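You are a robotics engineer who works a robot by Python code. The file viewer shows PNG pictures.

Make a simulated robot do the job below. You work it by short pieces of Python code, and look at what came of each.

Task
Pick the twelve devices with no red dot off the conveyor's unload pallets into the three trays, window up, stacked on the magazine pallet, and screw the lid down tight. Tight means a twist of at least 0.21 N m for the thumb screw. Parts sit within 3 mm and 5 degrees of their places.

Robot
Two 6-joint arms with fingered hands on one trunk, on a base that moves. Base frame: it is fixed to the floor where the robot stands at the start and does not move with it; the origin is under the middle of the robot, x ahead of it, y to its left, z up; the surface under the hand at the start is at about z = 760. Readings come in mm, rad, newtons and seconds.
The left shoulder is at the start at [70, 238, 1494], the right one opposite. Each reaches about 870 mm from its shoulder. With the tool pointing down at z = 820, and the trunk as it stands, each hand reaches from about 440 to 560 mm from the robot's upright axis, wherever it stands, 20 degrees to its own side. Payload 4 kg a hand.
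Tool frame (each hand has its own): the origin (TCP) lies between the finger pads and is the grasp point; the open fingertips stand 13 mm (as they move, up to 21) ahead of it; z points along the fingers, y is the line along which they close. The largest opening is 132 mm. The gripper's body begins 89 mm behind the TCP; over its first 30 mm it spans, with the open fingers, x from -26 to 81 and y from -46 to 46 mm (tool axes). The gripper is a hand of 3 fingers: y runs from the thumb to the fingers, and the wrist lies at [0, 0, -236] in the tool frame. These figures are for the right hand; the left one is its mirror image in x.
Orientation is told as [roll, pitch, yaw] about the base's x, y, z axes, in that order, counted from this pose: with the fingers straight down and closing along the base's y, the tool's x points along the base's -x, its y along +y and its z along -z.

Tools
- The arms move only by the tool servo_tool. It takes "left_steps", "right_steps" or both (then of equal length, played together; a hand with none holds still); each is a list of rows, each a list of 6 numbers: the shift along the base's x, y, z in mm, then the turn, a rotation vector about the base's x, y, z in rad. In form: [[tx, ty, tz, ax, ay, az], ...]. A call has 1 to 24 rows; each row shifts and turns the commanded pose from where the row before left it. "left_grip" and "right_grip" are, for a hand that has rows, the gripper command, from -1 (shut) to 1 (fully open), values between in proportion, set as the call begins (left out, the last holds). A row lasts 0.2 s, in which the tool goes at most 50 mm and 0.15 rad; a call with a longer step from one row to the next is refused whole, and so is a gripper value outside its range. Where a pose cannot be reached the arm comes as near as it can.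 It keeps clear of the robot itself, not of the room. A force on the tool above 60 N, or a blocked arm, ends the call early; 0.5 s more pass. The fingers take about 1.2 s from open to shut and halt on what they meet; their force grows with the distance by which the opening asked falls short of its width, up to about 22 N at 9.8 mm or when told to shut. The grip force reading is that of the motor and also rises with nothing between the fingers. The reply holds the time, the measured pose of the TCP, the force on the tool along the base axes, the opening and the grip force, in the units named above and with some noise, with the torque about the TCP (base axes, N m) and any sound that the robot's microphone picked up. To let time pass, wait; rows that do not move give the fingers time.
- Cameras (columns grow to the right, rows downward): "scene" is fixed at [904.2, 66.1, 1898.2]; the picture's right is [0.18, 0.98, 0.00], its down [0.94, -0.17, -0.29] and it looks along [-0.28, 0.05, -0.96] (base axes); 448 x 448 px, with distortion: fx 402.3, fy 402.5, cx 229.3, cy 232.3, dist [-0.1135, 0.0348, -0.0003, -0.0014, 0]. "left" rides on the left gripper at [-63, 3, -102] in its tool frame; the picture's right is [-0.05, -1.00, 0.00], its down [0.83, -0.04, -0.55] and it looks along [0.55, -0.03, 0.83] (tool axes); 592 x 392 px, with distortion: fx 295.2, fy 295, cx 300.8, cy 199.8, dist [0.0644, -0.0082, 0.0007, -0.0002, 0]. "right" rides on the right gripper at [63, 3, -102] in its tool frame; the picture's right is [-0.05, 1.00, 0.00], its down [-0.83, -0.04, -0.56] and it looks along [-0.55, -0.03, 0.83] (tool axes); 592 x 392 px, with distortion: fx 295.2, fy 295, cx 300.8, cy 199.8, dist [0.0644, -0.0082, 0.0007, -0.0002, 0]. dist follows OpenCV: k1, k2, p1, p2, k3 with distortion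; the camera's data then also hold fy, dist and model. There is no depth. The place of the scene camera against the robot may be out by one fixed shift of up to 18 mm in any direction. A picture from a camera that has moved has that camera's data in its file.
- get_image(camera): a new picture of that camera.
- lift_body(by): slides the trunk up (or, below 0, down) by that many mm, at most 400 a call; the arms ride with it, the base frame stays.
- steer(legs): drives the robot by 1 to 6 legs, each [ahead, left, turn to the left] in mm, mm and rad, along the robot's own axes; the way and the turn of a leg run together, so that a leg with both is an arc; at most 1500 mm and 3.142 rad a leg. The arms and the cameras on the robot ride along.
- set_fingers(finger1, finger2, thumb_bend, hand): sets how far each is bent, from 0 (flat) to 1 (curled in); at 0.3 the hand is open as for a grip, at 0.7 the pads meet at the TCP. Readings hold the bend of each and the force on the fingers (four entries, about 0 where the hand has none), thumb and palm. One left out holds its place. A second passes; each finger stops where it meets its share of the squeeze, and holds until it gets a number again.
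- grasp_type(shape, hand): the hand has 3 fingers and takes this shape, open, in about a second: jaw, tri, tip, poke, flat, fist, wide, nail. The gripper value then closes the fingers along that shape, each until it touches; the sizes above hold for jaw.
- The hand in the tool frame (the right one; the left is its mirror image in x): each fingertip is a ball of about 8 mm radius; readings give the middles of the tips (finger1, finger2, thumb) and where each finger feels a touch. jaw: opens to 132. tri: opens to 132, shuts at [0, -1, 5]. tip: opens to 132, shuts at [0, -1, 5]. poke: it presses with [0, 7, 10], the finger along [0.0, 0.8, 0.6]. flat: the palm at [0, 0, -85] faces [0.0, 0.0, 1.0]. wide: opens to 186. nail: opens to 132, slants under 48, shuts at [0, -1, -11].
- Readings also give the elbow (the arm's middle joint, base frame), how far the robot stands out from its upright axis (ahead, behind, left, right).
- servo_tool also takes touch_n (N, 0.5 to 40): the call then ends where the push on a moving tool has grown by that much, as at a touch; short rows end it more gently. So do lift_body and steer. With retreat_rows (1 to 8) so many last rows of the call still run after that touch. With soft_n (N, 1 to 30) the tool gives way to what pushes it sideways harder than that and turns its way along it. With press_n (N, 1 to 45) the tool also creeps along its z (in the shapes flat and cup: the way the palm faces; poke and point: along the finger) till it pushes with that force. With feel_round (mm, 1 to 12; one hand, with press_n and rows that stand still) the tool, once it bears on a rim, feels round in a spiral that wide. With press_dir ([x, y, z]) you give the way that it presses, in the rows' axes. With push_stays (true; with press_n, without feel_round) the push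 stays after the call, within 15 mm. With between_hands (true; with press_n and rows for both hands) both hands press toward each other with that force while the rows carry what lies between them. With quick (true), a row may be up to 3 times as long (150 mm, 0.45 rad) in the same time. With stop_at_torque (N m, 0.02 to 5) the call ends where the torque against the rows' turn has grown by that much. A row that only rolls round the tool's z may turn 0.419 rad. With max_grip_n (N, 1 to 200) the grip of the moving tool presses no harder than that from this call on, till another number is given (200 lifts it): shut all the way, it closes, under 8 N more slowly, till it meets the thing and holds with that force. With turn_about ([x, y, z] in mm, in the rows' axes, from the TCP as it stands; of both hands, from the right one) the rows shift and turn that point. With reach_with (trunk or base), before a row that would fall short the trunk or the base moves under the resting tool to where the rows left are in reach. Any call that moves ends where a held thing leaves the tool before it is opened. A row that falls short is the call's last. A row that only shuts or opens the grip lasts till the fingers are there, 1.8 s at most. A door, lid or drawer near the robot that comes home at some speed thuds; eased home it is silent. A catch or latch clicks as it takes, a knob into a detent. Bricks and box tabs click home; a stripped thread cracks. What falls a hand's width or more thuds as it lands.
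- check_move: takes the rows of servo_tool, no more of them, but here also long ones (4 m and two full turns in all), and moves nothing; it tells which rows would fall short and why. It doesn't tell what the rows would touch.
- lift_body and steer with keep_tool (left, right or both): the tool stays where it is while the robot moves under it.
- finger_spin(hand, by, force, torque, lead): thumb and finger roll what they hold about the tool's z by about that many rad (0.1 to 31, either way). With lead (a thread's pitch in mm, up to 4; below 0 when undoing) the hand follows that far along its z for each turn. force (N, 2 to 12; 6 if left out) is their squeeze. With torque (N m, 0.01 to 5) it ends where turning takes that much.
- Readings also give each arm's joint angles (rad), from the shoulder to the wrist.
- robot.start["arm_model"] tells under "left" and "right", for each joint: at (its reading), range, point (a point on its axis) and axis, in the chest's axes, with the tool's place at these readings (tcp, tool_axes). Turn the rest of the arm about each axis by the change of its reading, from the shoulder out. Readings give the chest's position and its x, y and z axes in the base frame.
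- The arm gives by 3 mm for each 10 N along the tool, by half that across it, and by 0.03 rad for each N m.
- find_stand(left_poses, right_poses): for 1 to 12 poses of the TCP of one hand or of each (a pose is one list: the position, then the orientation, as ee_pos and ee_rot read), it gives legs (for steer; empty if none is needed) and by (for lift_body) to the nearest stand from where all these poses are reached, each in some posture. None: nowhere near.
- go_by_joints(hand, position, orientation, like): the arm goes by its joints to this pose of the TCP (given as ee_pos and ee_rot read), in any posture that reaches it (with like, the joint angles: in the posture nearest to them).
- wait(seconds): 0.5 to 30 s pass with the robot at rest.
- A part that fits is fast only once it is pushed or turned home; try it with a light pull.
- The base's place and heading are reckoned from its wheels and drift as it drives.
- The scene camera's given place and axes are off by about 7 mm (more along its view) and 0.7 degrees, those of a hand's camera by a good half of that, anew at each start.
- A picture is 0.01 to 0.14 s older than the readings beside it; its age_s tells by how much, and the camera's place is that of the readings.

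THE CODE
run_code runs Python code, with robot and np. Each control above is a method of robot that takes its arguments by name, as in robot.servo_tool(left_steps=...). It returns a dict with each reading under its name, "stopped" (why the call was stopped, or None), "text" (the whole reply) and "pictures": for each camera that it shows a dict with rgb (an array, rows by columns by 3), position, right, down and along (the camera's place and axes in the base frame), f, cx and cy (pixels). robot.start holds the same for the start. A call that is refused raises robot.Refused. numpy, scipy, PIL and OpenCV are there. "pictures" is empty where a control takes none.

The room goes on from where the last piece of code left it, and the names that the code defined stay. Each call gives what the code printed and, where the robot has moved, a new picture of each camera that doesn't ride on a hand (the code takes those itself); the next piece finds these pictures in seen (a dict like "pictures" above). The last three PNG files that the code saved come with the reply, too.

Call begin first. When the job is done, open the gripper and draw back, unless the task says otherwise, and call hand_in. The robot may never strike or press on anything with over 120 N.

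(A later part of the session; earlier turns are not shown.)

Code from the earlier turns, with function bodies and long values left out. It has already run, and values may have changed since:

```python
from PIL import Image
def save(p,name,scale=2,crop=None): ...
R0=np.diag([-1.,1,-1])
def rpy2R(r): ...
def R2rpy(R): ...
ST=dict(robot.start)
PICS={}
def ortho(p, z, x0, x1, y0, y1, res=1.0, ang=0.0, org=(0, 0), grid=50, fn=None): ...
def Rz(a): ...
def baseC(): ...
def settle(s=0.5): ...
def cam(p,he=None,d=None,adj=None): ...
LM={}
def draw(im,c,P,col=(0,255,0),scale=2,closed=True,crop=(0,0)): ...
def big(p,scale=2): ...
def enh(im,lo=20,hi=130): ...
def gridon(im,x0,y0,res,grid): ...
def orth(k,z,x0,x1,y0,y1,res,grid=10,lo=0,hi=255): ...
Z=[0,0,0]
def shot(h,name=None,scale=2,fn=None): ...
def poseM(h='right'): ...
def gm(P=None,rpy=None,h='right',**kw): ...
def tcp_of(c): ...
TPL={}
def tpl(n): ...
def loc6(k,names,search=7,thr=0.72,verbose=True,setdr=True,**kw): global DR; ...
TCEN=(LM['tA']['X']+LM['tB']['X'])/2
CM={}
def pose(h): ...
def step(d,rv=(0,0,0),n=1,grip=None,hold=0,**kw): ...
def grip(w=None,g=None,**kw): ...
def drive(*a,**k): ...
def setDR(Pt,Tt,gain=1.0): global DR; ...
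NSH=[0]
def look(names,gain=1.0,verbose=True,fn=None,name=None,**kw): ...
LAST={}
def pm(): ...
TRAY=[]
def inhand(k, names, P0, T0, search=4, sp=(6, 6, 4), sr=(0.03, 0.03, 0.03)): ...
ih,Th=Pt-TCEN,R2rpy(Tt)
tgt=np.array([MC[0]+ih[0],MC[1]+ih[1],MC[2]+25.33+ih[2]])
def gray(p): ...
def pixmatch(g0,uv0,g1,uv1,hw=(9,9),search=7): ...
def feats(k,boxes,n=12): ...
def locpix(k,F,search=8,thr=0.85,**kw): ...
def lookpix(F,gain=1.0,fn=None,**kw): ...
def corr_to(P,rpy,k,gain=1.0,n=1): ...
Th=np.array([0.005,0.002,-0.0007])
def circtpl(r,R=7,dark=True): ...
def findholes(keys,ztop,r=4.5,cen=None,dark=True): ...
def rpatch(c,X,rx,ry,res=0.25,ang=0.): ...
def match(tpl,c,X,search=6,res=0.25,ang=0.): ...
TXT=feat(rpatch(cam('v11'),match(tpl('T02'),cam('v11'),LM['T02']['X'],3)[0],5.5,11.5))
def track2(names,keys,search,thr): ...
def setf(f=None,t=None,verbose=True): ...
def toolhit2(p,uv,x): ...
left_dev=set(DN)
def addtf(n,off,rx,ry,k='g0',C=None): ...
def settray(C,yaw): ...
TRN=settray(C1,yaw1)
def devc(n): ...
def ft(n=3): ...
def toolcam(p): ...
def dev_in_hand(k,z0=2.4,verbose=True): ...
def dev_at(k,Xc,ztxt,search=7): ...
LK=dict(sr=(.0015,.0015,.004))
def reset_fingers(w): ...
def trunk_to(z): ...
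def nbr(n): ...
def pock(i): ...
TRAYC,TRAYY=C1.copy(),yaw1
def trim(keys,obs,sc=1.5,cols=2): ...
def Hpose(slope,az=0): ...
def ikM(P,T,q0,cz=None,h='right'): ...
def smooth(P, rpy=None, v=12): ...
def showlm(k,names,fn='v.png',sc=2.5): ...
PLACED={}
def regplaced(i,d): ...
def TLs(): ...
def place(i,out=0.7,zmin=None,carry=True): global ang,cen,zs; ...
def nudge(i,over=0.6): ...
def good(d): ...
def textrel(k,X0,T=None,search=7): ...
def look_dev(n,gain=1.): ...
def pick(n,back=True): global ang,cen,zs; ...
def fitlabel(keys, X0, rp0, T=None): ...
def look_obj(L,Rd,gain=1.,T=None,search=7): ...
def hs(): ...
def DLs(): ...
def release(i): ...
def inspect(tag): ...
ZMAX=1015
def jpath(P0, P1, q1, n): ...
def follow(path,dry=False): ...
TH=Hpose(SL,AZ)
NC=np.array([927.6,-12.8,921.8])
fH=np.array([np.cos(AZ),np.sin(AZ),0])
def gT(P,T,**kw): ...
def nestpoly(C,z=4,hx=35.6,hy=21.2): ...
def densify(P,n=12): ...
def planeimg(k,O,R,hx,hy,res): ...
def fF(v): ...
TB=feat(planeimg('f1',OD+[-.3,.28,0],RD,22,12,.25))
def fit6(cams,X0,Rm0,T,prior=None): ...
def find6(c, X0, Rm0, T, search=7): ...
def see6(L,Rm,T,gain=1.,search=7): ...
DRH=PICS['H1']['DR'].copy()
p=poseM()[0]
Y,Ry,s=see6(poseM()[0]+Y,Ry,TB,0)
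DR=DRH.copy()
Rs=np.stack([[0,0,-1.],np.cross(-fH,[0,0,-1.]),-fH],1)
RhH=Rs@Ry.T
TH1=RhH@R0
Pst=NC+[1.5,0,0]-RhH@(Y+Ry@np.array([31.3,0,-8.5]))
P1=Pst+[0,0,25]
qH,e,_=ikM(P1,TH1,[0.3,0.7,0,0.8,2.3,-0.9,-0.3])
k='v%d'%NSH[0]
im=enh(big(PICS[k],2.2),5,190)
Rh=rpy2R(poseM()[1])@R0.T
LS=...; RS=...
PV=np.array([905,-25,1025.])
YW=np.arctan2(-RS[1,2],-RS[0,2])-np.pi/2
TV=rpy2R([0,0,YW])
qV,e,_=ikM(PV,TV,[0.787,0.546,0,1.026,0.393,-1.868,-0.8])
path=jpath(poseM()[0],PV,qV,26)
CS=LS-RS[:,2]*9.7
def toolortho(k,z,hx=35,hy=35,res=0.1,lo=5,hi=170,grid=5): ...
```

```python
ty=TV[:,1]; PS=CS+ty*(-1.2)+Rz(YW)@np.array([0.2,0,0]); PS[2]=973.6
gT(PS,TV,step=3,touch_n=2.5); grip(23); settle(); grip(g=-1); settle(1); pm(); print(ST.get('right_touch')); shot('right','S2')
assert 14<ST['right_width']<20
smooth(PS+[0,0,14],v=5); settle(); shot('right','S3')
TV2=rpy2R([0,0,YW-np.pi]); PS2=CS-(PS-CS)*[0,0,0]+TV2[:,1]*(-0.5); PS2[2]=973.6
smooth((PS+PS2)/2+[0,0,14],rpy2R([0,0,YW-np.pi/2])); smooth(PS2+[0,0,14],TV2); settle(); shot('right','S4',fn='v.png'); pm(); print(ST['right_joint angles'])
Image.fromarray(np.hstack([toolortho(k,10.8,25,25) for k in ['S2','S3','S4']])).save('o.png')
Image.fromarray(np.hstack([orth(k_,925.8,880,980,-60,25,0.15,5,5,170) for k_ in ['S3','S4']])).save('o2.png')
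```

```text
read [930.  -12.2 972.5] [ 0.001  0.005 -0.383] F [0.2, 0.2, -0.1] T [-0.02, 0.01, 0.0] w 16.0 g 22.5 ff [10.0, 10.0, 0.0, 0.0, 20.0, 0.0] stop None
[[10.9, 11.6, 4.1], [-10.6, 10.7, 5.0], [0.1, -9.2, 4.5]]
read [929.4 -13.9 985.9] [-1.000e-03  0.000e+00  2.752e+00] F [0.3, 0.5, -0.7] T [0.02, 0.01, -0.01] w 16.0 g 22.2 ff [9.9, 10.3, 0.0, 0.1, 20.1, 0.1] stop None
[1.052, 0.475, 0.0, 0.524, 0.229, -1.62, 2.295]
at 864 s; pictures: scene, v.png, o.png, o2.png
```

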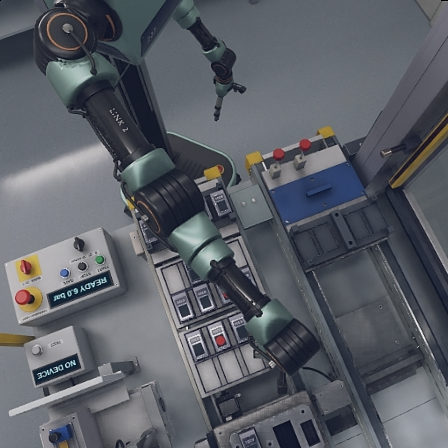

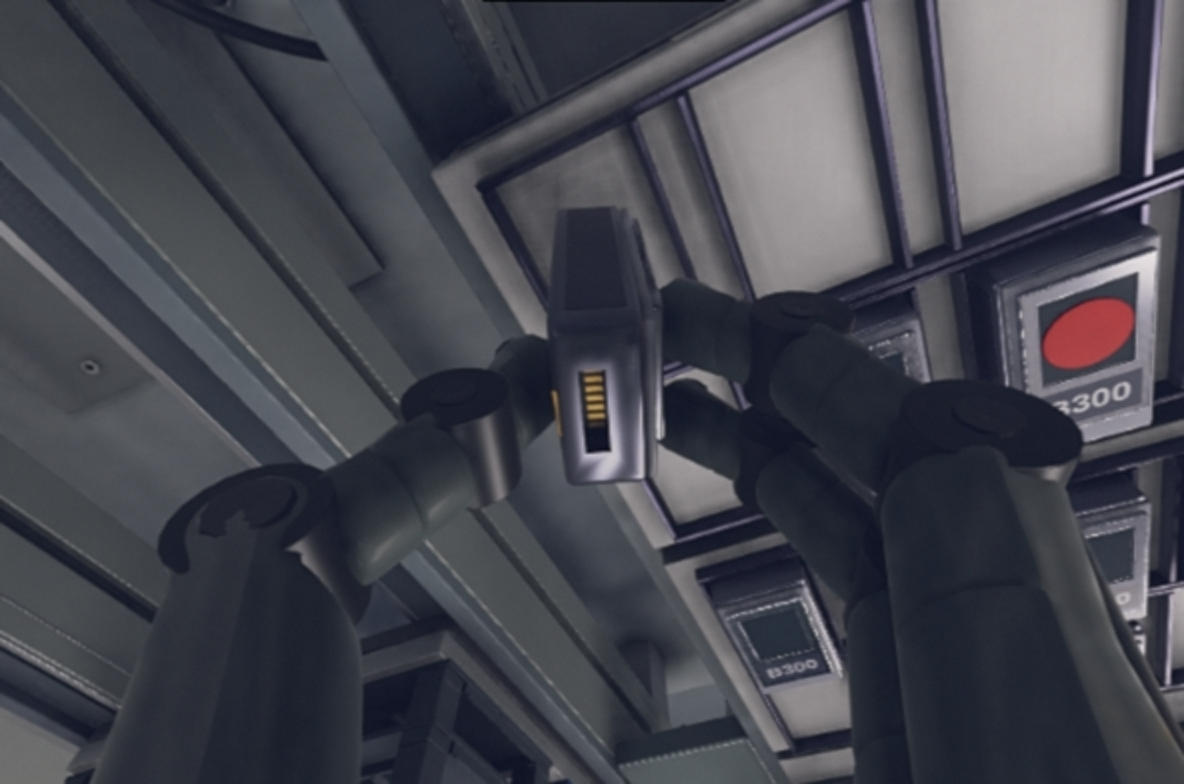

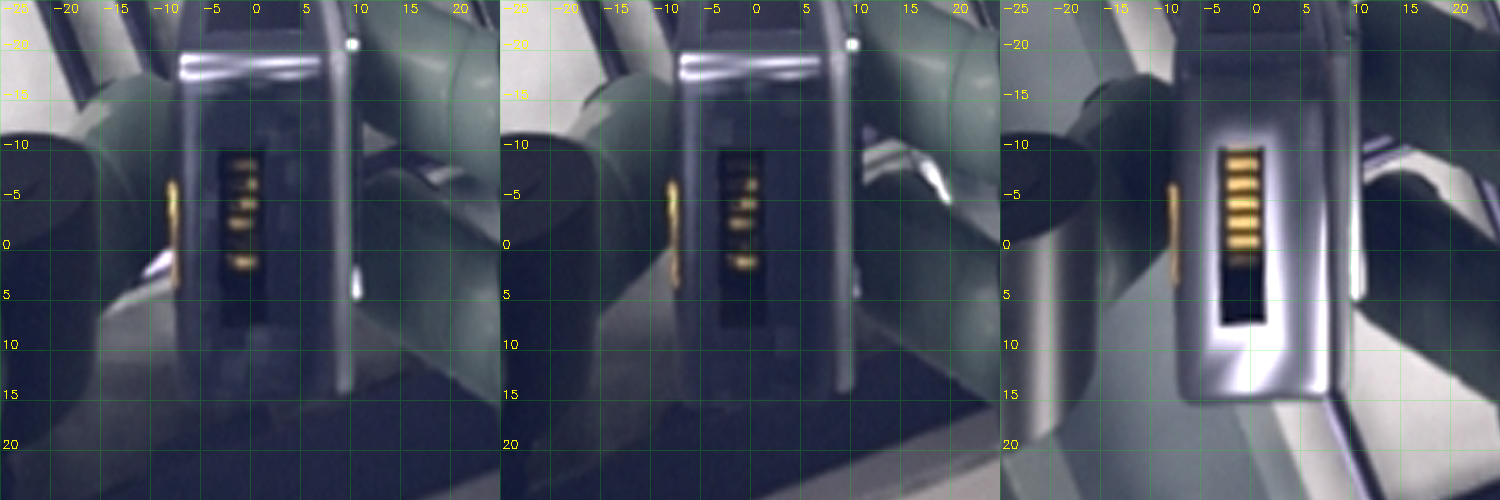

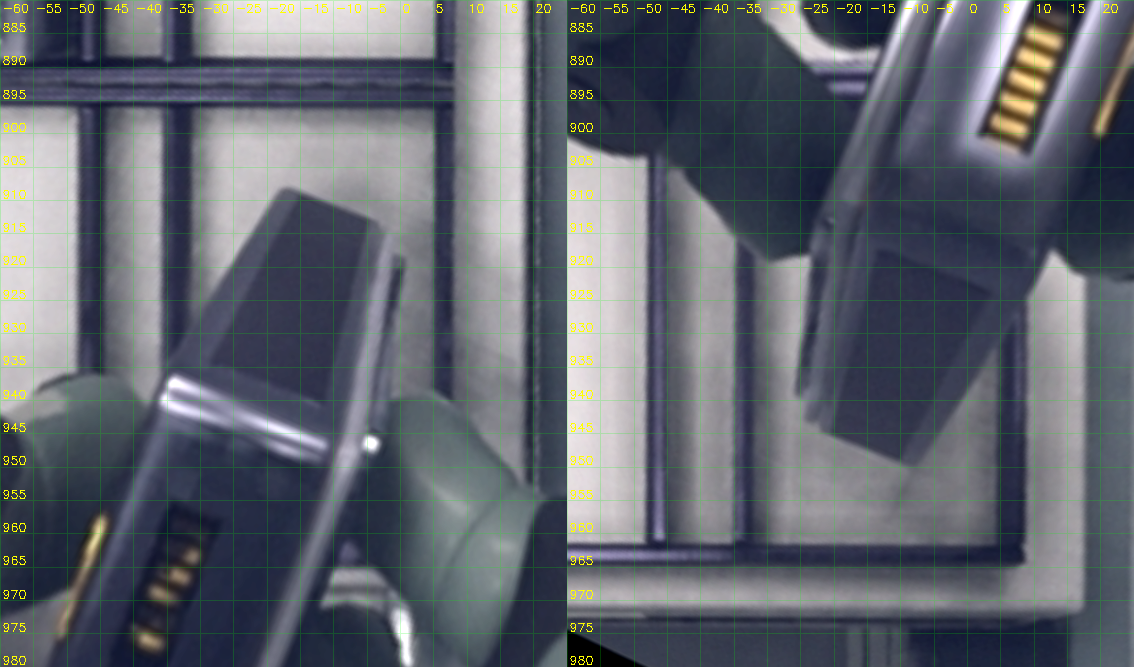

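```python
r=gT(PS2+[0,0,-3],TV2,step=1.2,touch_n=2.5); settle(1); pm(); print(ST['right_mean force'],poseM()[0]-PS2)
assert abs(poseM()[0][2]-PS2[2])<2.8
grip(18.5); settle(); grip(23); settle(); grip(38); settle(); shot('right','S5')
step([0,0,25],n=5); step([0,0,25],n=3); settle(); shot('right','S6')
gT(PV,rpy2R([0,0,YW-np.pi/2])); gT(PV,TV); grip(50)
PH2=np.array([905,-45,1025.]); qH,e,_=ikM(PH2,TH,[0.3,0.7,0,0.8,2.3,-0.9,-0.3]); path=jpath(poseM()[0],PH2,qH,26); path[-1]=(PH2,TH); follow(path)
RW=np.stack([[0,0,-1.],np.cross(-fH,[0,0,-1.]),-fH],1); LW=np.array([CS[0]+1,CS[1]-1,921.8+43.3])-fH*9.7
gT(LW-fH*38+[0,0,14],TH,step=8,touch_n=3); Y,Ry,s=see6(LW,RW,TXT,0,search=9); save(PICS['v%d'%NSH[0]],'v.png')
```

```text
>> stopped in row 15 (right hand): the force on the tool changed by as much as was asked; the commanded pose now lies on the row's line, as far along as the tool got
read [930.1 -12.4 971.2] [-1.000e-03  2.000e-03  2.752e+00] F [0.2, 0.5, 1.6] T [0.0, -0.01, 0.0] w 16.2 g 22.0 ff [9.6, 11.7, 0.1, 0.0, 21.5, 0.1] stop None
[-0.29, 0.02, 1.47] [ 2.10143065  0.26700421 -2.07197293]
   label in tool [  4.05   7.73 -43.07] [0.019 0.214 0.009] ncc 0.98 off [-8.44 -0.37 -1.47]
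at 893 s; pictures: scene, v.png
```

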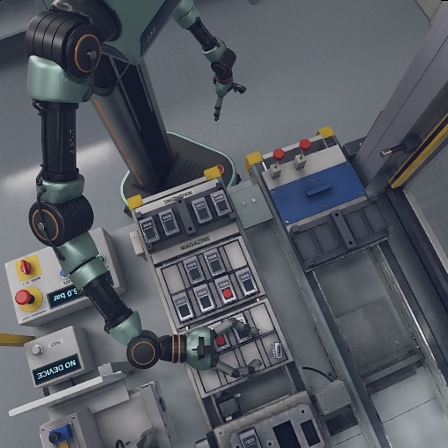

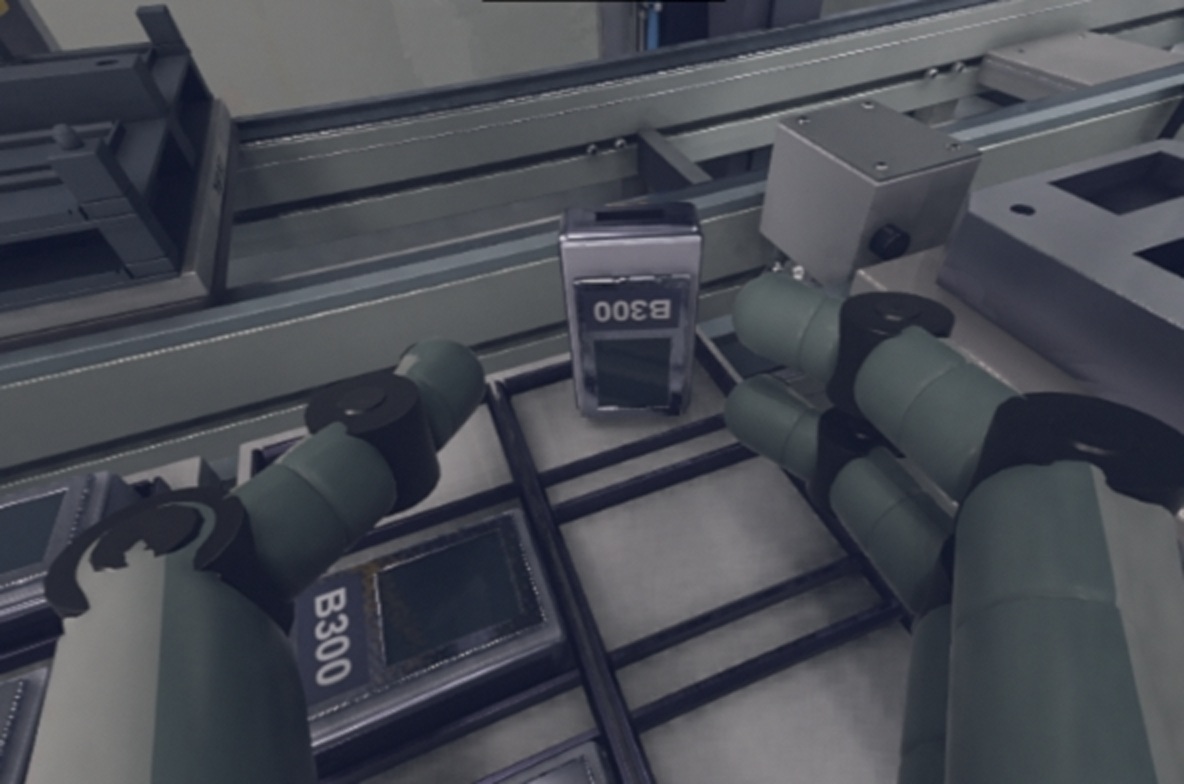

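```python
Rh=TH@R0.T; LW=poseM()[0]+Rh@Y; RW=Rh@Ry; print(LW,np.round(RW,3))
Pg=LW+RW@np.array([3,-0.8,-3.8])
gT(Pg-fH*30+[0,0,6],TH,step=5,touch_n=3); see6(LW,RW,TXT,.7); grip(44)
gT(Pg-fH*14,TH,step=4,touch_n=3); see6(LW,RW,TXT,.6)
gT(Pg,TH,step=3,touch_n=2.5); Y,Ry,s=see6(LW,RW,TXT,.3); pm()
assert abs(Y[1])<2 and 2<Y[2]<6.5
grip(36); settle(); grip(g=-1); settle(1); pm(); print(ST.get('right_touch'))
smooth(Pg+[0,0,25],v=6); Y,Ry,s=see6(poseM()[0]+Rh@Y,Rh@Ry,TXT,0); save(PICS['v%d'%NSH[0]],'v.png')
```

```text
[933.5985923  -22.24981032 966.56903565] [[ 0.014  0.926 -0.378]
 [ 0.01  -0.378 -0.926]
 [-1.     0.009 -0.014]]
   label in tool [ -2.19   1.19 -27.22] [0.026 0.225 0.011] ncc 0.96 off [-0.8  -0.72  0.22]
   label in tool [-5.61  1.14 -8.85] [0.02  0.226 0.011] ncc 0.96 off [-0.28  0.49 -0.78]
   label in tool [-1.78  0.84  3.58] [0.014 0.205 0.004] ncc 0.96 off [-0.37 -0.61  0.49]
read [930.7 -19.4 962.8] [ 0.015  1.37  -1.924] F [-0.6, 0.1, 0.2] T [0.02, 0.02, 0.01] w 43.0 g 0.0 ff [0.1, 0.2, 0.0, 0.0, 0.1, 0.0] stop None
read [930.8 -19.5 962.8] [ 0.016  1.37  -1.923] F [-0.5, -1.7, -0.6] T [0.01, -0.04, 0.0] w 33.4 g 21.5 ff [10.1, 9.9, 0.0, 0.0, 19.9, 0.0] stop None
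[[11.9, 19.2, 4.4], [-11.1, 19.1, 5.1], [0.5, -17.1, 2.7]]
   label in tool [-1.86  2.83  3.69] [-0.025  0.212  0.007] ncc 0.95 off [-1.83  0.81 -0.09]
at 905 s; pictures: scene, v.png
```

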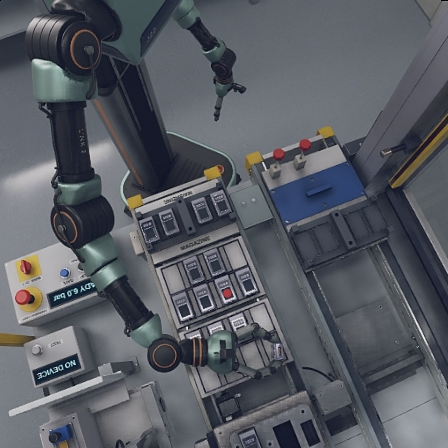

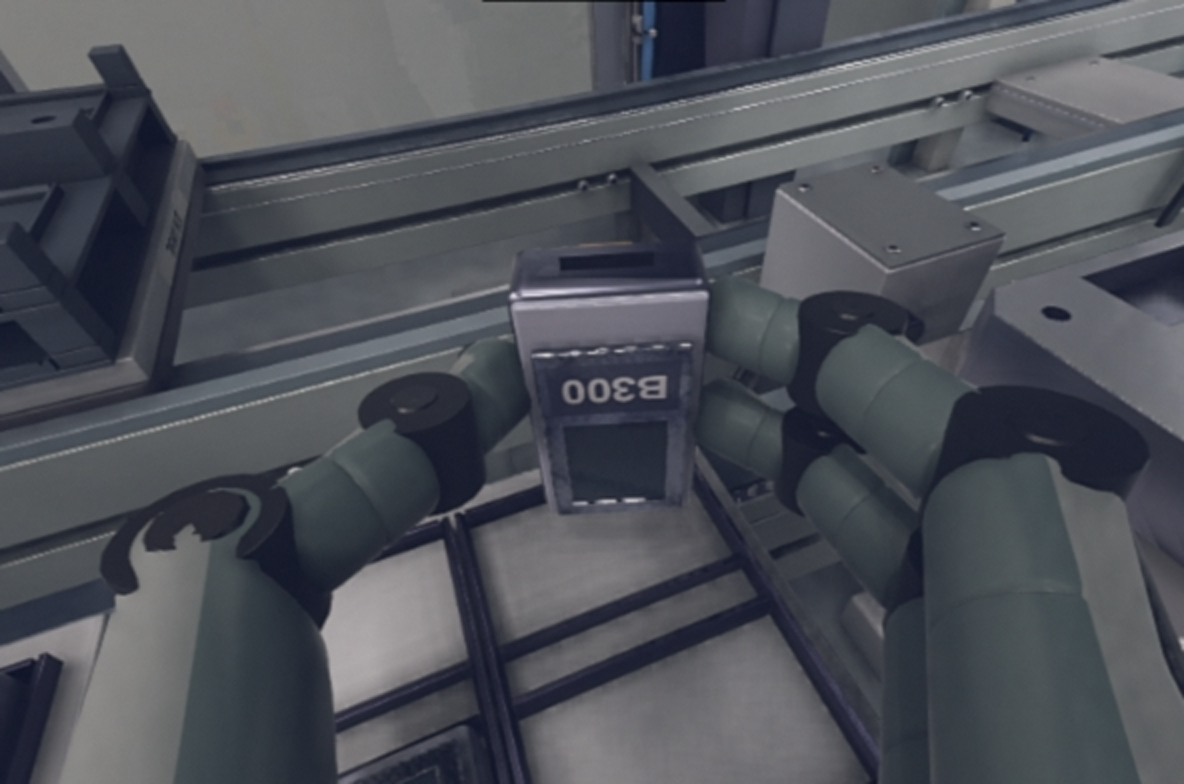

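```python
RhL=Rz(-0.003)@Ry.T; TL_=RhL@R0; Lt=np.array([915.7,-12.4,941.4]); Pl=Lt-RhL@Y; print(Pl)
P1=Pl+[0,0,35]; qV,e,_=ikM(P1,TL_,[0.787,0.546,0,1.026,0.393,-1.668,-1.0]); print(qV,e)
path=jpath(poseM()[0],P1,qV,26); path=[(P+[0,0,15*np.sin(np.pi*(i+1)/26)],T) for i,(P,T) in enumerate(path)]; path[-1]=(P1,TL_); follow(path)
DR=np.array([1.0,-1.0,0.0,0.]); k=look(['D21','D22','R2','D20'],search=9,**LK)
gT(Pl+[0,0,16],TL_,step=5,touch_n=3); Rh=rpy2R(poseM()[1])@R0.T; Y,Ry,s=see6(poseM()[0]+Rh@Y,Rh@Ry,TXT,0); k='v%d'%NSH[0]
im=enh(big(PICS[k],2.2),5,190); draw(im,cam(k),densify(nestpoly(NC)),scale=2.2); Image.fromarray(im).save('v.png')
Image.fromarray(np.hstack([orth(k_,925.8,870,980,-60,25,0.15,5,5,170) for k_ in ['f3',k]])).save('o.png')
```

```text
[918.26446652 -15.17188872 938.11565009]
[ 0.7   0.5   0.    1.05  0.3  -1.61 -1.07] 0.0
Traceback (most recent call last):
  File "code86", line 5, in <module>
    DR=np.array([1.0,-1.0,0.0,0.]); k=look(['D21','D22','R2','D20'],search=9,**LK)
                                      ~~~~^^^^^^^^^^^^^^^^^^^^^^^^^^^^^^^^^^^^^^^^
  File "code28", line 54, in look
    Pt,Tt=loc6(k,names,setdr=False,verbose=False,**kw); cur=poseM()[0]; setDR(Pt,Tt,gain)
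          ~~~~^^^^^^^^^^^^^^^^^^^^^^^^^^^^^^^^^^^^^^^^
  File "code24", line 37, in loc6
    if len(obs)<2: raise RuntimeError('too few landmarks')
                   ^^^^^^^^^^^^^^^^^^^^^^^^^^^^^^^^^^^^^^^
RuntimeError: too few landmarks
at 913 s; pictures: scene
```

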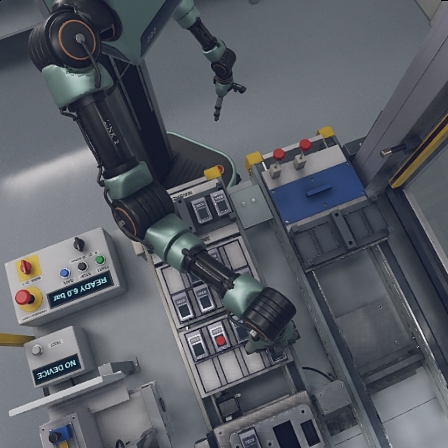

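```python
gT(Pl+[0,0,20],TL_,step=5,touch_n=3); Rh=rpy2R(poseM()[1])@R0.T; Y,Ry,s=see6(poseM()[0]+Rh@Y,Rh@Ry,TXT,0); k='v%d'%NSH[0]; pm()
im=enh(big(PICS[k],2.2),5,190); draw(im,cam(k),densify(nestpoly(NC)),scale=2.2); Image.fromarray(im).save('v.png')
Image.fromarray(np.hstack([orth(k_,925.8,870,980,-75,25,0.15,5,5,170) for k_ in ['f3',k]])).save('o.png')
```

```text
label in tool [-1.81  3.38  3.38] [-0.037  0.23   0.004] ncc 0.96 off [-0.11 -0.56  0.27]
read [914.8 -18.  959.2] [ 0.03  -0.21  -0.008] F [0.1, 0.6, -0.6] T [0.03, -0.02, -0.01] w 32.7 g 22.3 ff [10.1, 10.1, 0.0, 0.0, 20.3, 0.0] stop None
at 915 s; pictures: scene, v.png, o.png
```

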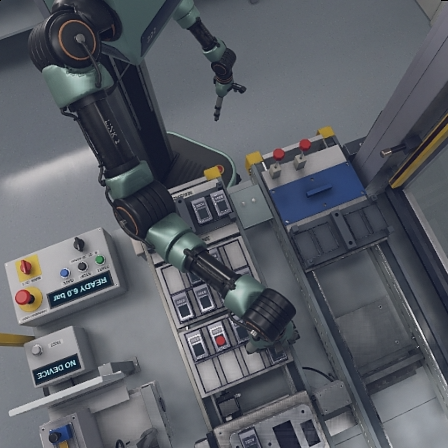

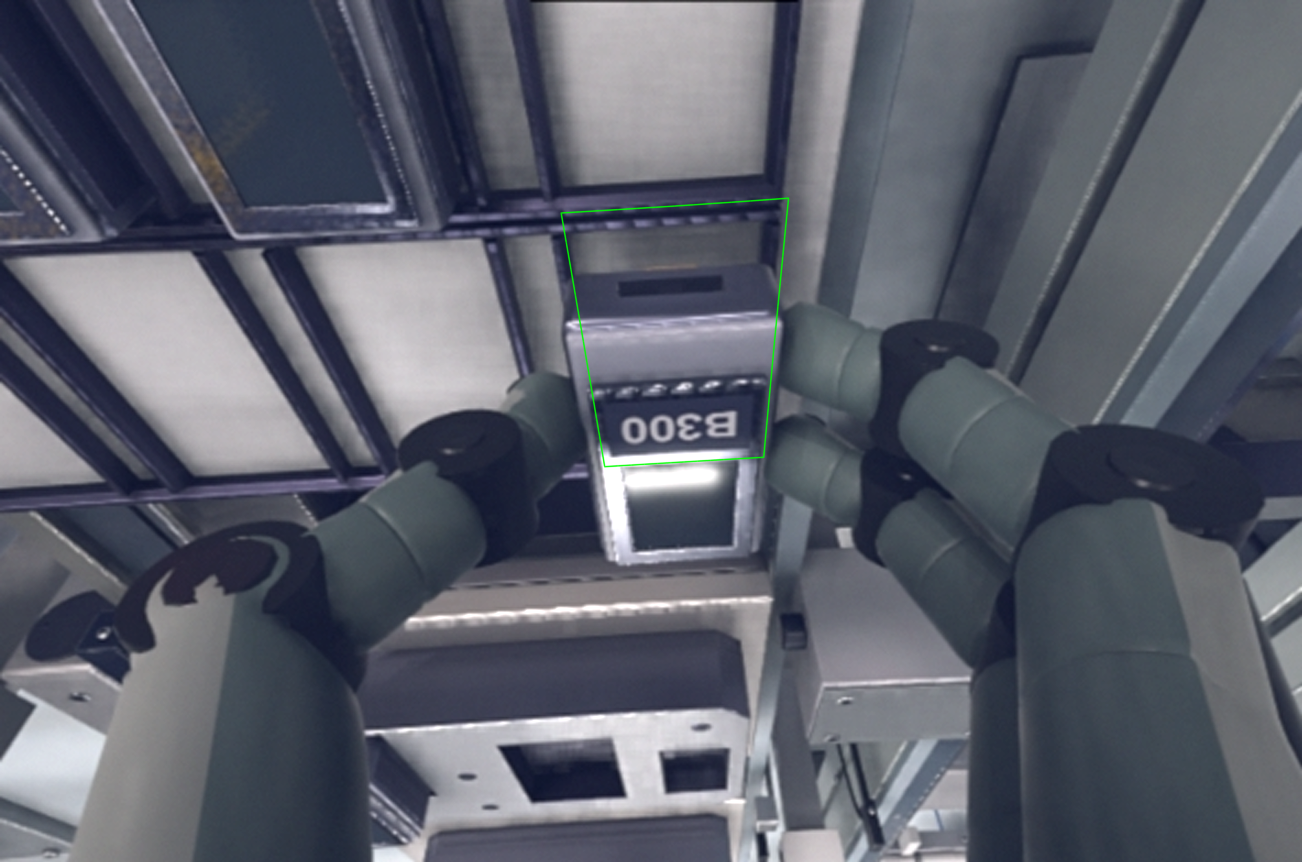

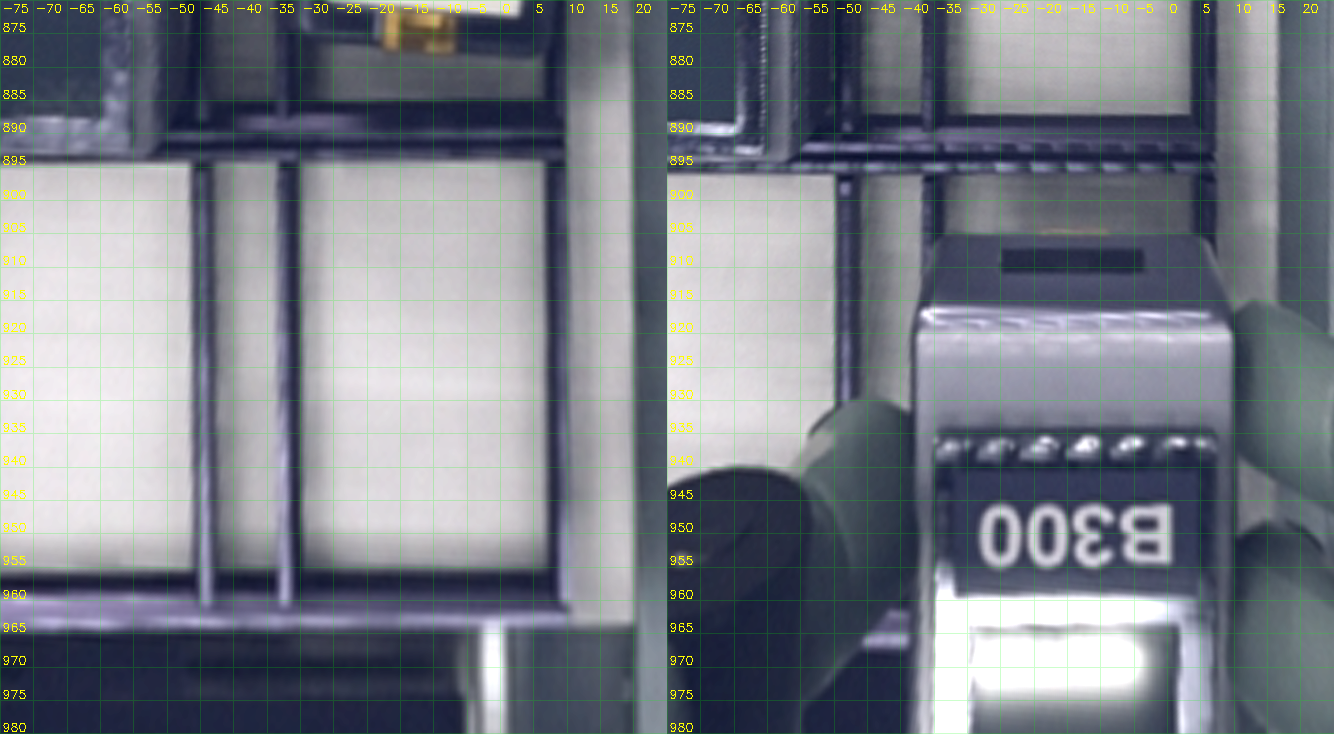

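```python
Pt,Tt=tcp_of(cam(k)); Ln=Pt+(Tt@R0.T)@Y; dlt=np.array([918.0,-14.8,941.4])-Ln; print(Ln,dlt)
step([dlt[0],dlt[1],dlt[2]+10],n=4,touch_n=3); settle(); shot('right','L1'); Pt,Tt=tcp_of(cam('L1')); print(Pt+(Tt@R0.T)@Y)
step([0,0,-11],n=9,touch_n=2.5); settle(1); pm(); shot('right','L2'); Pt,Tt=tcp_of(cam('L2')); print(Pt+(Tt@R0.T)@Y)
grip(34); settle(); grip(42); settle(); step([0,0,10],n=3); step([0,0,25],n=3); CM.clear()
gm([890,-25,990],Z); k=look(['D21','D22','R2','D20'],search=9,fn='v.png',**LK); print(dev_at(k,np.array([927.6,-12.8,0]),941.4))
```

```text
[913.03485417 -14.42507284 963.1919448 ] [  4.96514583  -0.37492716 -21.7919448 ]
[918.73897844 -14.4365332  948.88867877]
  >> stopped in row 6 (right hand): the force on the tool changed by as much as was asked; the commanded pose now lies on the row's line, as far along as the tool got
read [920.6 -18.5 943.1] [ 0.03  -0.212 -0.006] F [-2.5, -0.2, 0.3] T [0.02, -0.01, 0.06] w 32.3 g 22.0 ff [10.0, 10.8, 0.0, 0.1, 20.2, 0.0] stop None
[917.24170037 -14.78613777 945.7479522 ]
v114 seen TCP [889.13 -21.78 990.06] [-0.0006 -0.0009  0.0045] off [-0.87  3.22  0.06] n 2/2 med 0.12 DR [0.026 0.93  0.004 0.063]
{'off': [-0.71, 0.69], 'yaw': 0.015, 'dz': 0.8, 'ncc': 0.99}
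at 925 s; pictures: scene, v.png
```

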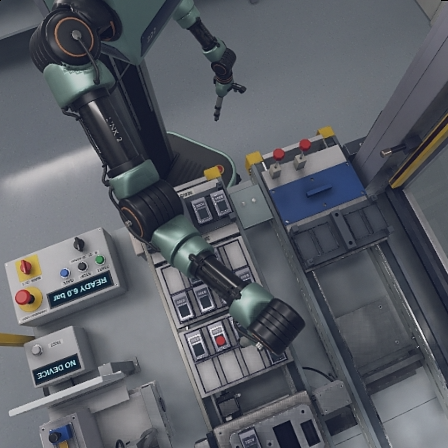

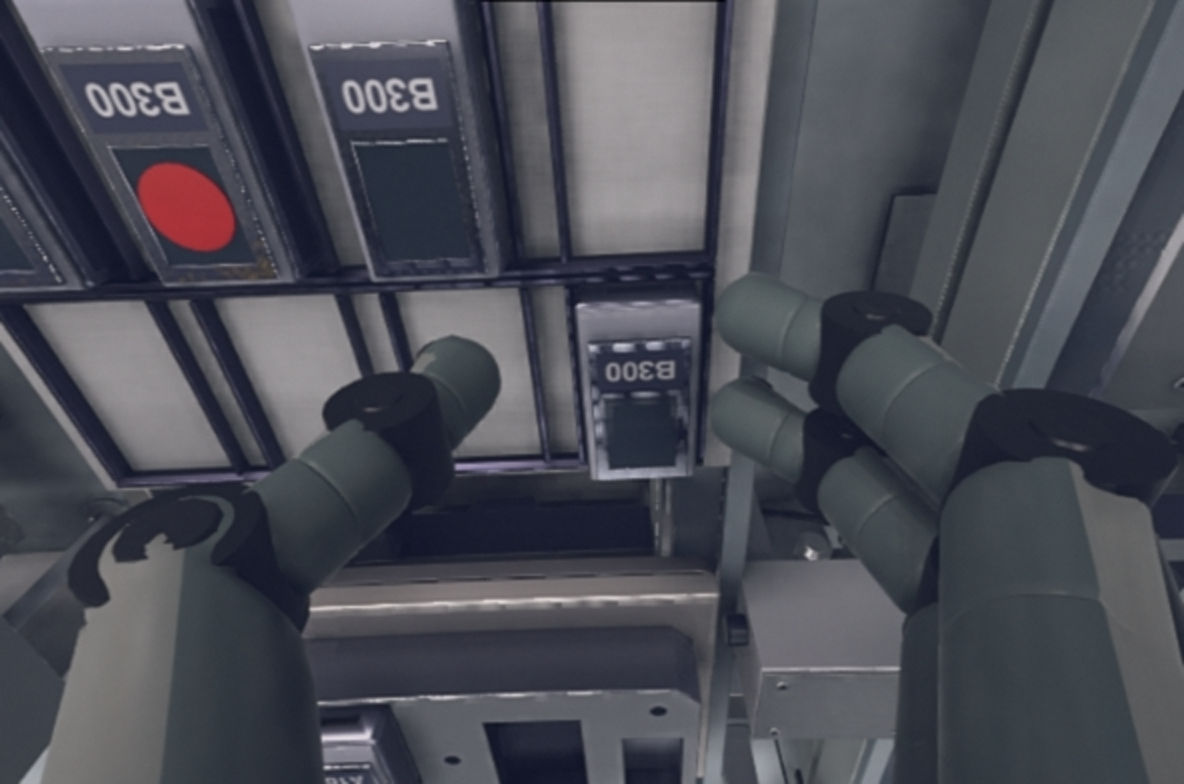

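```python
LM['D33']=dict(X=np.array([915.2,-11.8,941.4]),obs={}); TPL['D33']=TXT; left_dev.add('D33')
gm([780,-92,1000],Z); trunk_to(1494); gm([700,-92,1025],Z); grip(42)
def to_tray_stand():
    drive(-60,baseC()[1],baseC()[2]); drive(-60,baseC()[1],0.2); 
    gm(poseM()[0],Z); drive(-60,385,0.2); drive(113,385,0.2); pm()
to_tray_stand()
DR=np.array([0.5,2.,0.,0.])
gm([600,-60,1020],Z,step=12); look(TRN+list(PLACED.values())+DLs(),search=12,**LK); look(TRN+list(PLACED.values())+DLs(),**LK)
gm([558,-92,1010],Z,step=12); look(TRN+list(PLACED.values())+DLs(),gain=.6,**LK)
gm([558,-92,995],Z,step=8); k=look(TRN+list(PLACED.values())+DLs(),gain=.5,name='e6',fn='v.png',**LK); DRmag=DR.copy(); print(LAST,ST['right_joint angles'])
```

```text
base C [-62.392 -60.506   0.753] front 239 stopped None
base C [-56.214 -60.688   0.19 ] front 210 stopped None
base C [-6.14600e+01  3.95495e+02  1.87000e-01] front 205 stopped None
base C [1.12764e+02 3.86178e+02 2.05000e-01] front 382 stopped None
read [ 594.6   58.6 1023.8] [ 0.001 -0.003  0.014] F [-0.5, 0.9, 0.5] T [-0.01, 0.01, 0.0] w 41.8 g 0.1 ff [0.0, 0.0, 0.0, 0.1, 0.0, 0.0] stop None
v115 seen TCP [ 600.23  -58.47 1021.08] [ 0.001  -0.0033  0.0089] off [0.23 1.53 1.08] n 10/15 med 0.29 DR [0.177 3.533 0.009 1.082]
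v116 seen TCP [ 600.27  -58.33 1021.15] [ 0.0011 -0.0033  0.0092] off [0.04 0.14 0.07] n 10/15 med 0.38 DR [0.2   3.669 0.009 1.155]
v117 seen TCP [ 559.01  -91.52 1009.29] [ 0.0012 -0.002   0.0025] off [ 1.01  0.48 -0.71] n 13/22 med 0.68 DR [0.664 4.018 0.011 0.727]
e6 seen TCP [558.15 -91.06 995.57] [ 0.0029 -0.0027  0.0027] off [0.15 0.94 0.57] n 10/17 med 0.78 DR [0.611 4.545 0.012 1.01 ]
{'n': '10/17', 'med': 0.78, 'names': ['t_a3', 't_hA', 't_hB', 'P2', 'P3', 'P1', 'D01', 'D10', 'D13', 'W1']} [-0.415, 1.175, 0.0, 1.58, 1.171, -1.155, -1.346]
at 950 s; pictures: scene, v.png
```

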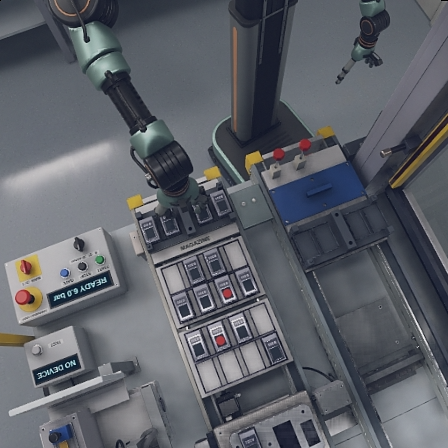

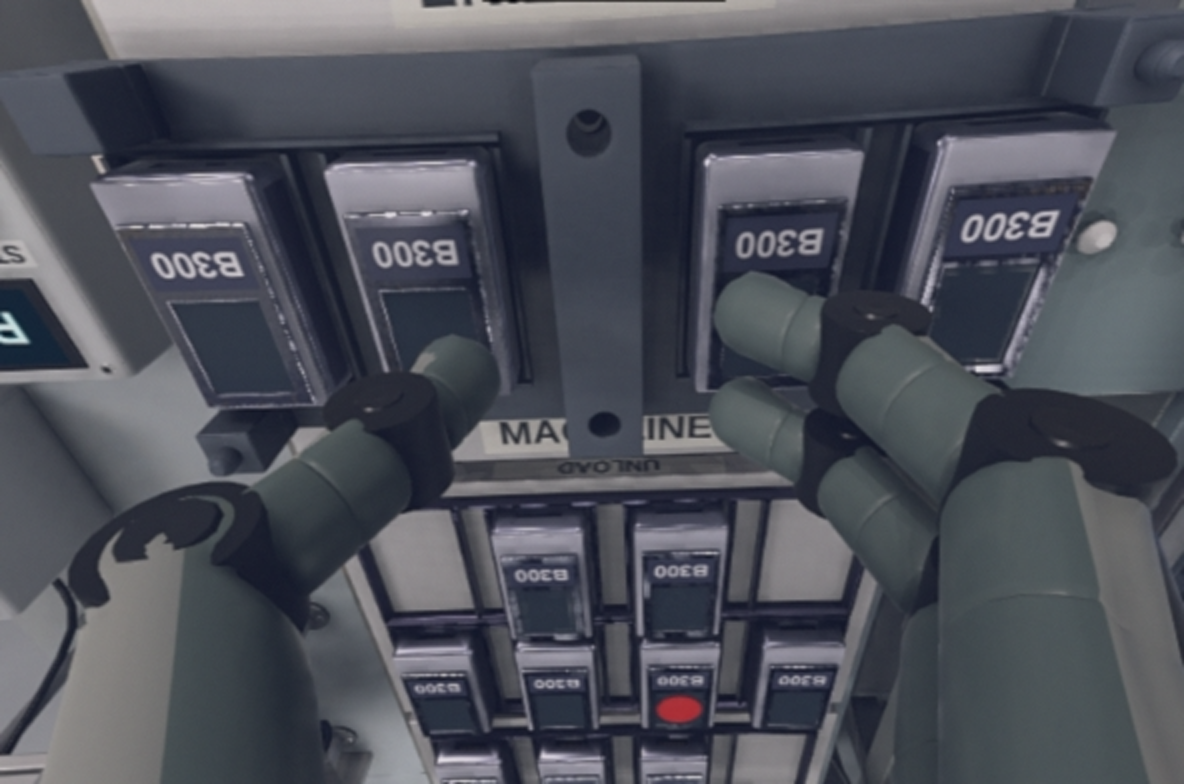

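```python
def make_ref(k,boxes):
    loc6(k,TRN,setdr=False,verbose=2,**LK); print(LAST); findholes([k],TRAYC[2],cen=TRAYC)
    F=feats(k,boxes,8); print(len(F)); return F
F0=make_ref('e6',[(195,262,240,330,925),(245,262,300,385,942),(315,262,365,385,942),(200,330,240,385,942),(215,5,360,9,922.8),(0,60,45,200,870)])
F0=[f for f in F0 if f[2][2]>900]; setDR(*PICS['e6']['tcp'],gain=.5); DRmag=DR.copy()
def fetch_tray(level):
    global ih,Th,DR
    dz=-25.33*(2-level); C=TCEN+[0,0,dz]
    names=[]
    for n in TRAY:
        LM['q'+n]=dict(X=LM[n]['X']+[0,0,dz]); TPL['q'+n]=tpl(n); names.append('q'+n)
    z=max(1015,TRAYC[2]+45); gm([600,-70,z],Z,step=12); gm([680,0,z],Z); gm([725,247,1015],Z); DR=DR+[-2.5,-3,0.002,0]
    grip(42); gm([C[0],C[1],C[2]+28],Z); look(names,search=8,**LK); print(LAST)
    gm([C[0],C[1],C[2]+14],Z,step=7); look(names,gain=.6,**LK)
    gm([C[0],C[1],C[2]-1.5],Z,step=4,touch_n=4); k=look(names,gain=.33,**LK); pm()
    assert np.abs(PICS[k]['tcp'][0]-C-[0,0,-1.5]).max()<2
    grip(26); grip(g=-1); settle(); pm()
    step([0,0,6],n=3); step([0,0,14],n=3); settle(1); pm(); shot('right','e5',fn='v.png'); print(ST['right_mean force'])
    Pt,Tt=inhand('e5',TRAY,TCEN+[0,0,-1.5],R0); ih,Th=Pt-TCEN,R2rpy(Tt); print(np.round(ih,2),np.round(Th,4),LAST)
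fetch_tray(1)
```

```text
e6 TCP [558.08 -91.35 995.43] [-0.0002 -0.0044  0.0001] DR [0.6113 4.545  0.0121 1.0105] n 4 / 6 med 0.29 ['t_a2', 't_a4', 't_hA', 't_hB']
{'n': '4/6', 'med': 0.29, 'names': ['t_a2', 't_a4', 't_hA', 't_hB']}
 hole [519.26 -92.18 957.4 ] on plane [519.26 -92.18 957.4 ] 1
 hole [594.98 -92.48 957.4 ] on plane [594.98 -92.48 957.4 ] 1
 centre [557.12 -92.33 957.4 ] yaw -0.004 span 75.73
34
v119 seen TCP [ 734.94  246.4  1001.34] [-0.0004 -0.001  -0.0016] off [-0.15 -0.56 -0.02] n 7/7 med 0.14 DR [-2.381  1.275  0.012  1.069]
{'n': '7/7', 'med': 0.14, 'names': ['qhr1', 'qhr2', 'qhr3', 'qhr4', 'qhtA', 'qhtB', 'qhend']}
v120 seen TCP [735.42 246.5  987.48] [-0.0012 -0.0011 -0.0013] off [ 0.32 -0.46  0.12] n 6/6 med 0.1 DR [-2.375  1.105  0.011  1.14 ]
v121 seen TCP [734.51 247.   971.81] [-0.0013 -0.0004 -0.0017] off [-0.58  0.04 -0.05] n 6/6 med 0.09 DR [-2.701  1.194  0.011  1.123]
read [733.3 245.4 972.3] [ 0.     0.    -0.003] F [0.1, 0.4, 0.3] T [-0.01, 0.01, 0.0] w 41.8 g 0.0 ff [0.1, 0.1, 0.1, 0.0, 0.0, 0.1] stop None
read [733.5 245.5 972.3] [ 0.     0.    -0.003] F [-0.9, -0.7, -0.1] T [-0.02, -0.01, 0.05] w 18.6 g 22.1 ff [9.5, 10.2, 0.1, 0.1, 19.8, 0.1] stop None
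read [732.1 246.6 994.2] [ 0.     0.    -0.003] F [0.1, -0.1, -1.1] T [0.0, -0.02, -0.03] w 18.8 g 21.9 ff [10.0, 10.2, 0.0, 0.0, 20.2, 0.1] stop None
[-0.36, -0.27, -1.3]
[-0.55 -1.13 -2.22] [ 0.0151  0.0041 -0.0007] {'n': '7/7', 'med': 0.07, 'names': ['hr1', 'hr2', 'hr3', 'hr4', 'htA', 'htB', 'hend']}
at 967 s; pictures: scene, v.png
```

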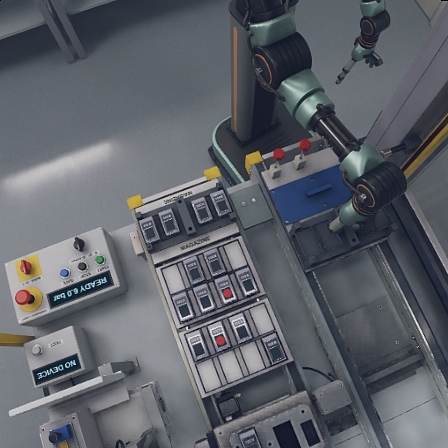

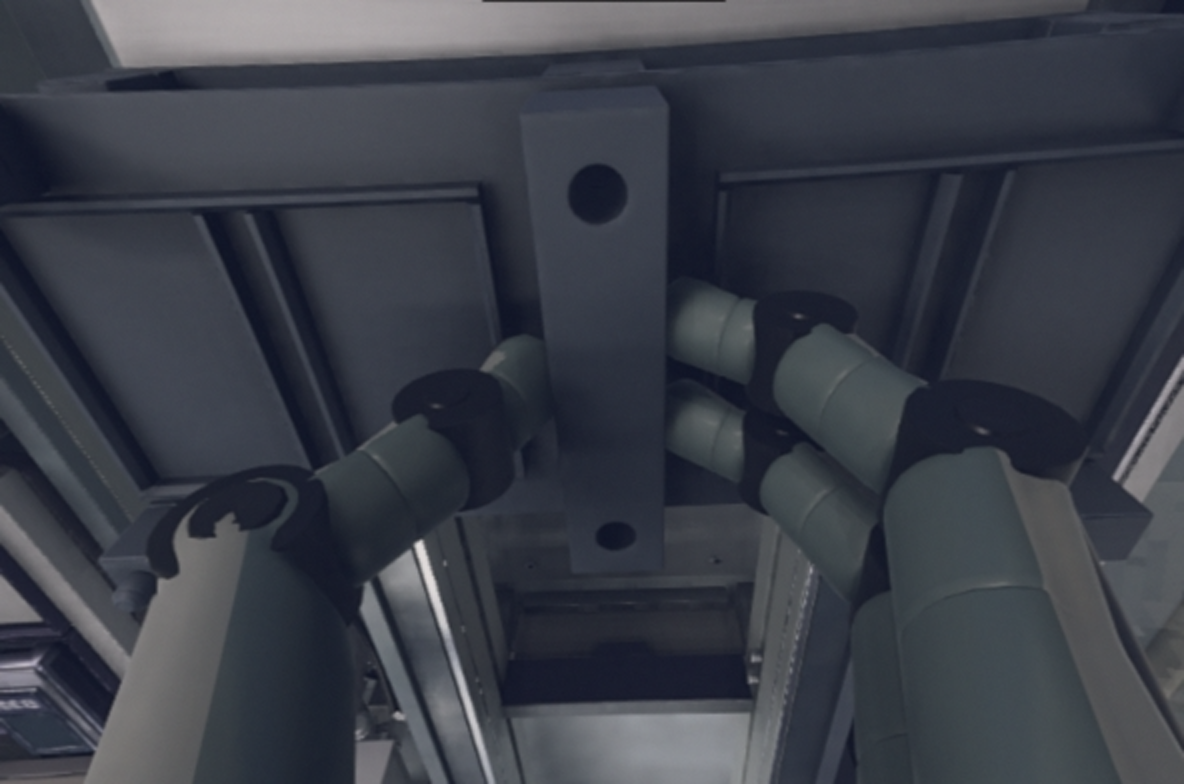

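```python
def carry_tray():
    global DR,ih,Th,tgt
    top=TRAYC[2]+25.33; zc=top+20
    p=poseM()[0]; smooth([730,247,max(zc,p[2])],Z,v=10); smooth([680,0,zc],Z,v=18); DR=DRmag.copy(); smooth([600,-92,zc],Z,v=14)
    settle(); shot('right','e5'); Pt,Tt=inhand('e5',TRAY,TCEN+ih,rpy2R(Th)); ih,Th=Pt-TCEN,R2rpy(Tt); print('in hand',np.round(ih,2),np.round(Th,4),LAST['n'],ST['right_width'])
    Th=Th+[0,0,TRAYY+0.0025]
    tgt=TRAYC+[0,0,25.33]+ih
    smooth(tgt+[0,0,17],Th,v=10); k=lookpix(F0,gain=.7)
    gm(tgt+[0,0,13],Th,step=4); k=lookpix(F0,gain=.5,fn='v.png'); return k
k=carry_tray(); print(tgt,Th)
```

```text
in hand [-0.54 -0.98 -1.93] [ 0.0075  0.0031 -0.0022] 6/6 18.0
v122 seen TCP [554.11 -94.85 998.46] [ 0.0097  0.006  -0.0059] off [-2.49 -1.57  0.66] n 27/27 med 0.14 DR [-0.904  3.438  0.01   1.549]
v123 seen TCP [555.57 -93.39 993.95] [ 0.0098  0.0034 -0.0068] off [-1.02 -0.11  0.15] n 26/26 med 0.2 DR [-1.254  3.313  0.008  1.626]
[556.59418449 -93.27695605 980.80072976] [ 0.00748123  0.00307631 -0.00349261]
at 980 s; pictures: scene, v.png
```

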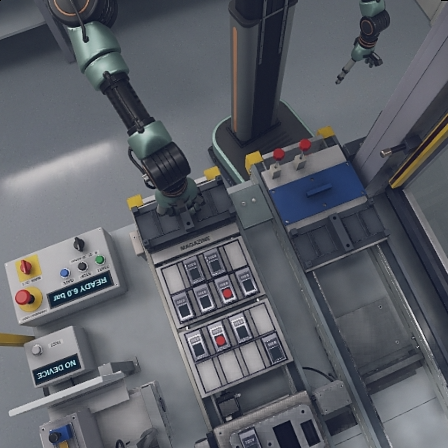

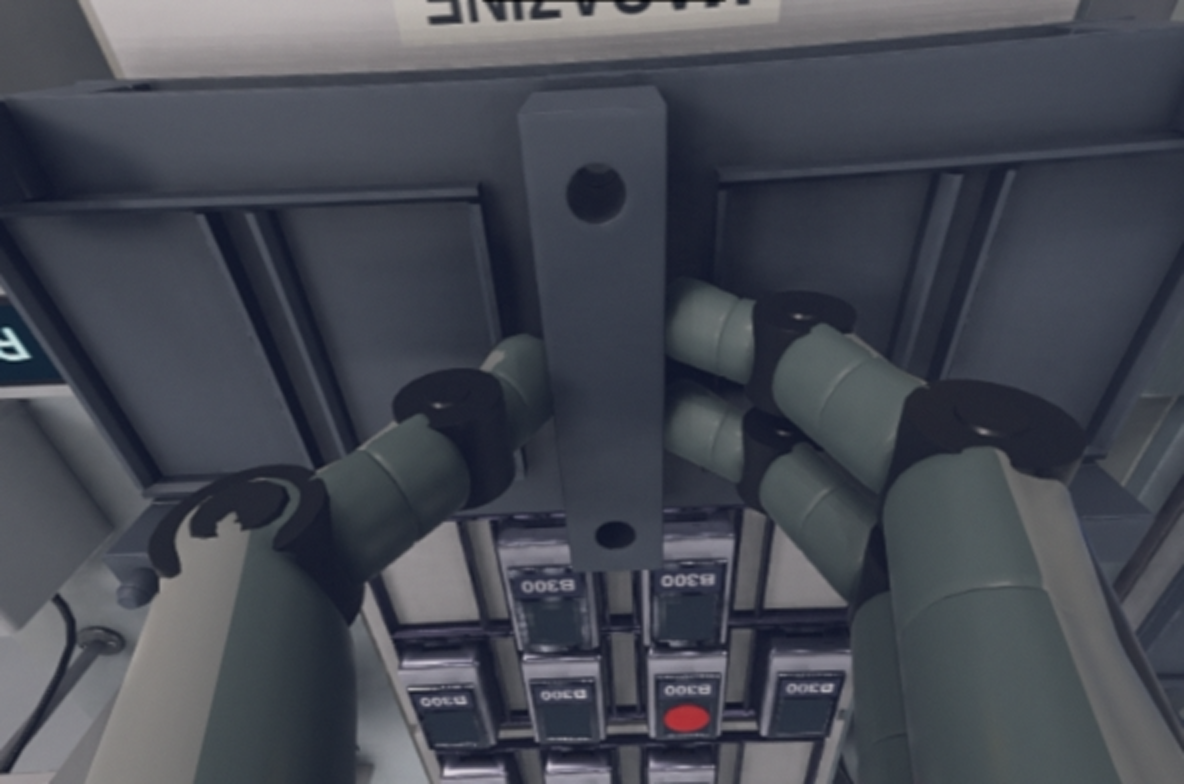

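```python
def seat_tray():
    global TRAYC,TRAYY,TRN,PLACED
    gm(tgt+[0,0,10],Th,step=3); k=lookpix(F0,gain=.4)
    gm(tgt+[0,0,-2.5],Th,step=1.6,touch_n=4); settle(1); pm(); k=lookpix(F0,gain=0); print('above seat',np.round(PICS[k]['tcp'][0]-tgt,2),ST['right_mean force'])
    assert PICS[k]['tcp'][0][2]-tgt[2]<1.2
    grip(44); step([0,0,25],n=4); grip(g=1); top=TRAYC[2]+25.33; keys=[]
    for P in [[560,-92,min(top+45,ZMAX)],[575,-60,min(top+40,ZMAX)],[575,-110,min(top+35,ZMAX)]]:
        gm(P,Z,step=10); keys.append(look(DLs(),verbose=False,**LK))
    C,yw=findholes(keys,top,cen=TRAYC); TRAYC,TRAYY=C,yw; TRN=settray(C,yw); PLACED={}
    save(PICS[keys[0]],'v.png'); return keys
ZMAX=1030; keys=seat_tray()
```

```text
v124 seen TCP [556.38 -92.58 990.71] [ 0.0103  0.0024 -0.0076] off [-0.22  0.7  -0.09] n 26/27 med 0.23 DR [-1.184  3.523  0.007  1.588]
  >> stopped in row 8 (right hand): the force on the tool changed by as much as was asked; the commanded pose now lies on the row's line, as far along as the tool got
read [554.4 -92.3 983. ] [ 0.01   0.002 -0.008] F [1.8, -2.6, 1.8] T [-0.02, 0.01, -0.02] w 17.8 g 21.9 ff [9.8, 8.9, 0.0, 0.0, 20.8, 0.0] stop None
v125 seen TCP [556.28 -92.27 981.45] [ 0.0097  0.0031 -0.0069] off [ 1.95  0.7  -0.97] n 14/16 med 0.36 DR [-1.184  3.523  0.007  1.588]
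above seat [-0.31  1.01  0.65] [1.47, -2.02, 0.9]
 hole [519.94 -91.78 983.46] on plane [520.   -91.83 982.73] 3
 hole [594.58 -92.01 983.79] on plane [595.26 -92.09 982.73] 3
 centre [557.63 -91.96 982.73] yaw -0.0035 span 75.25
at 994 s; pictures: scene, v.png
```

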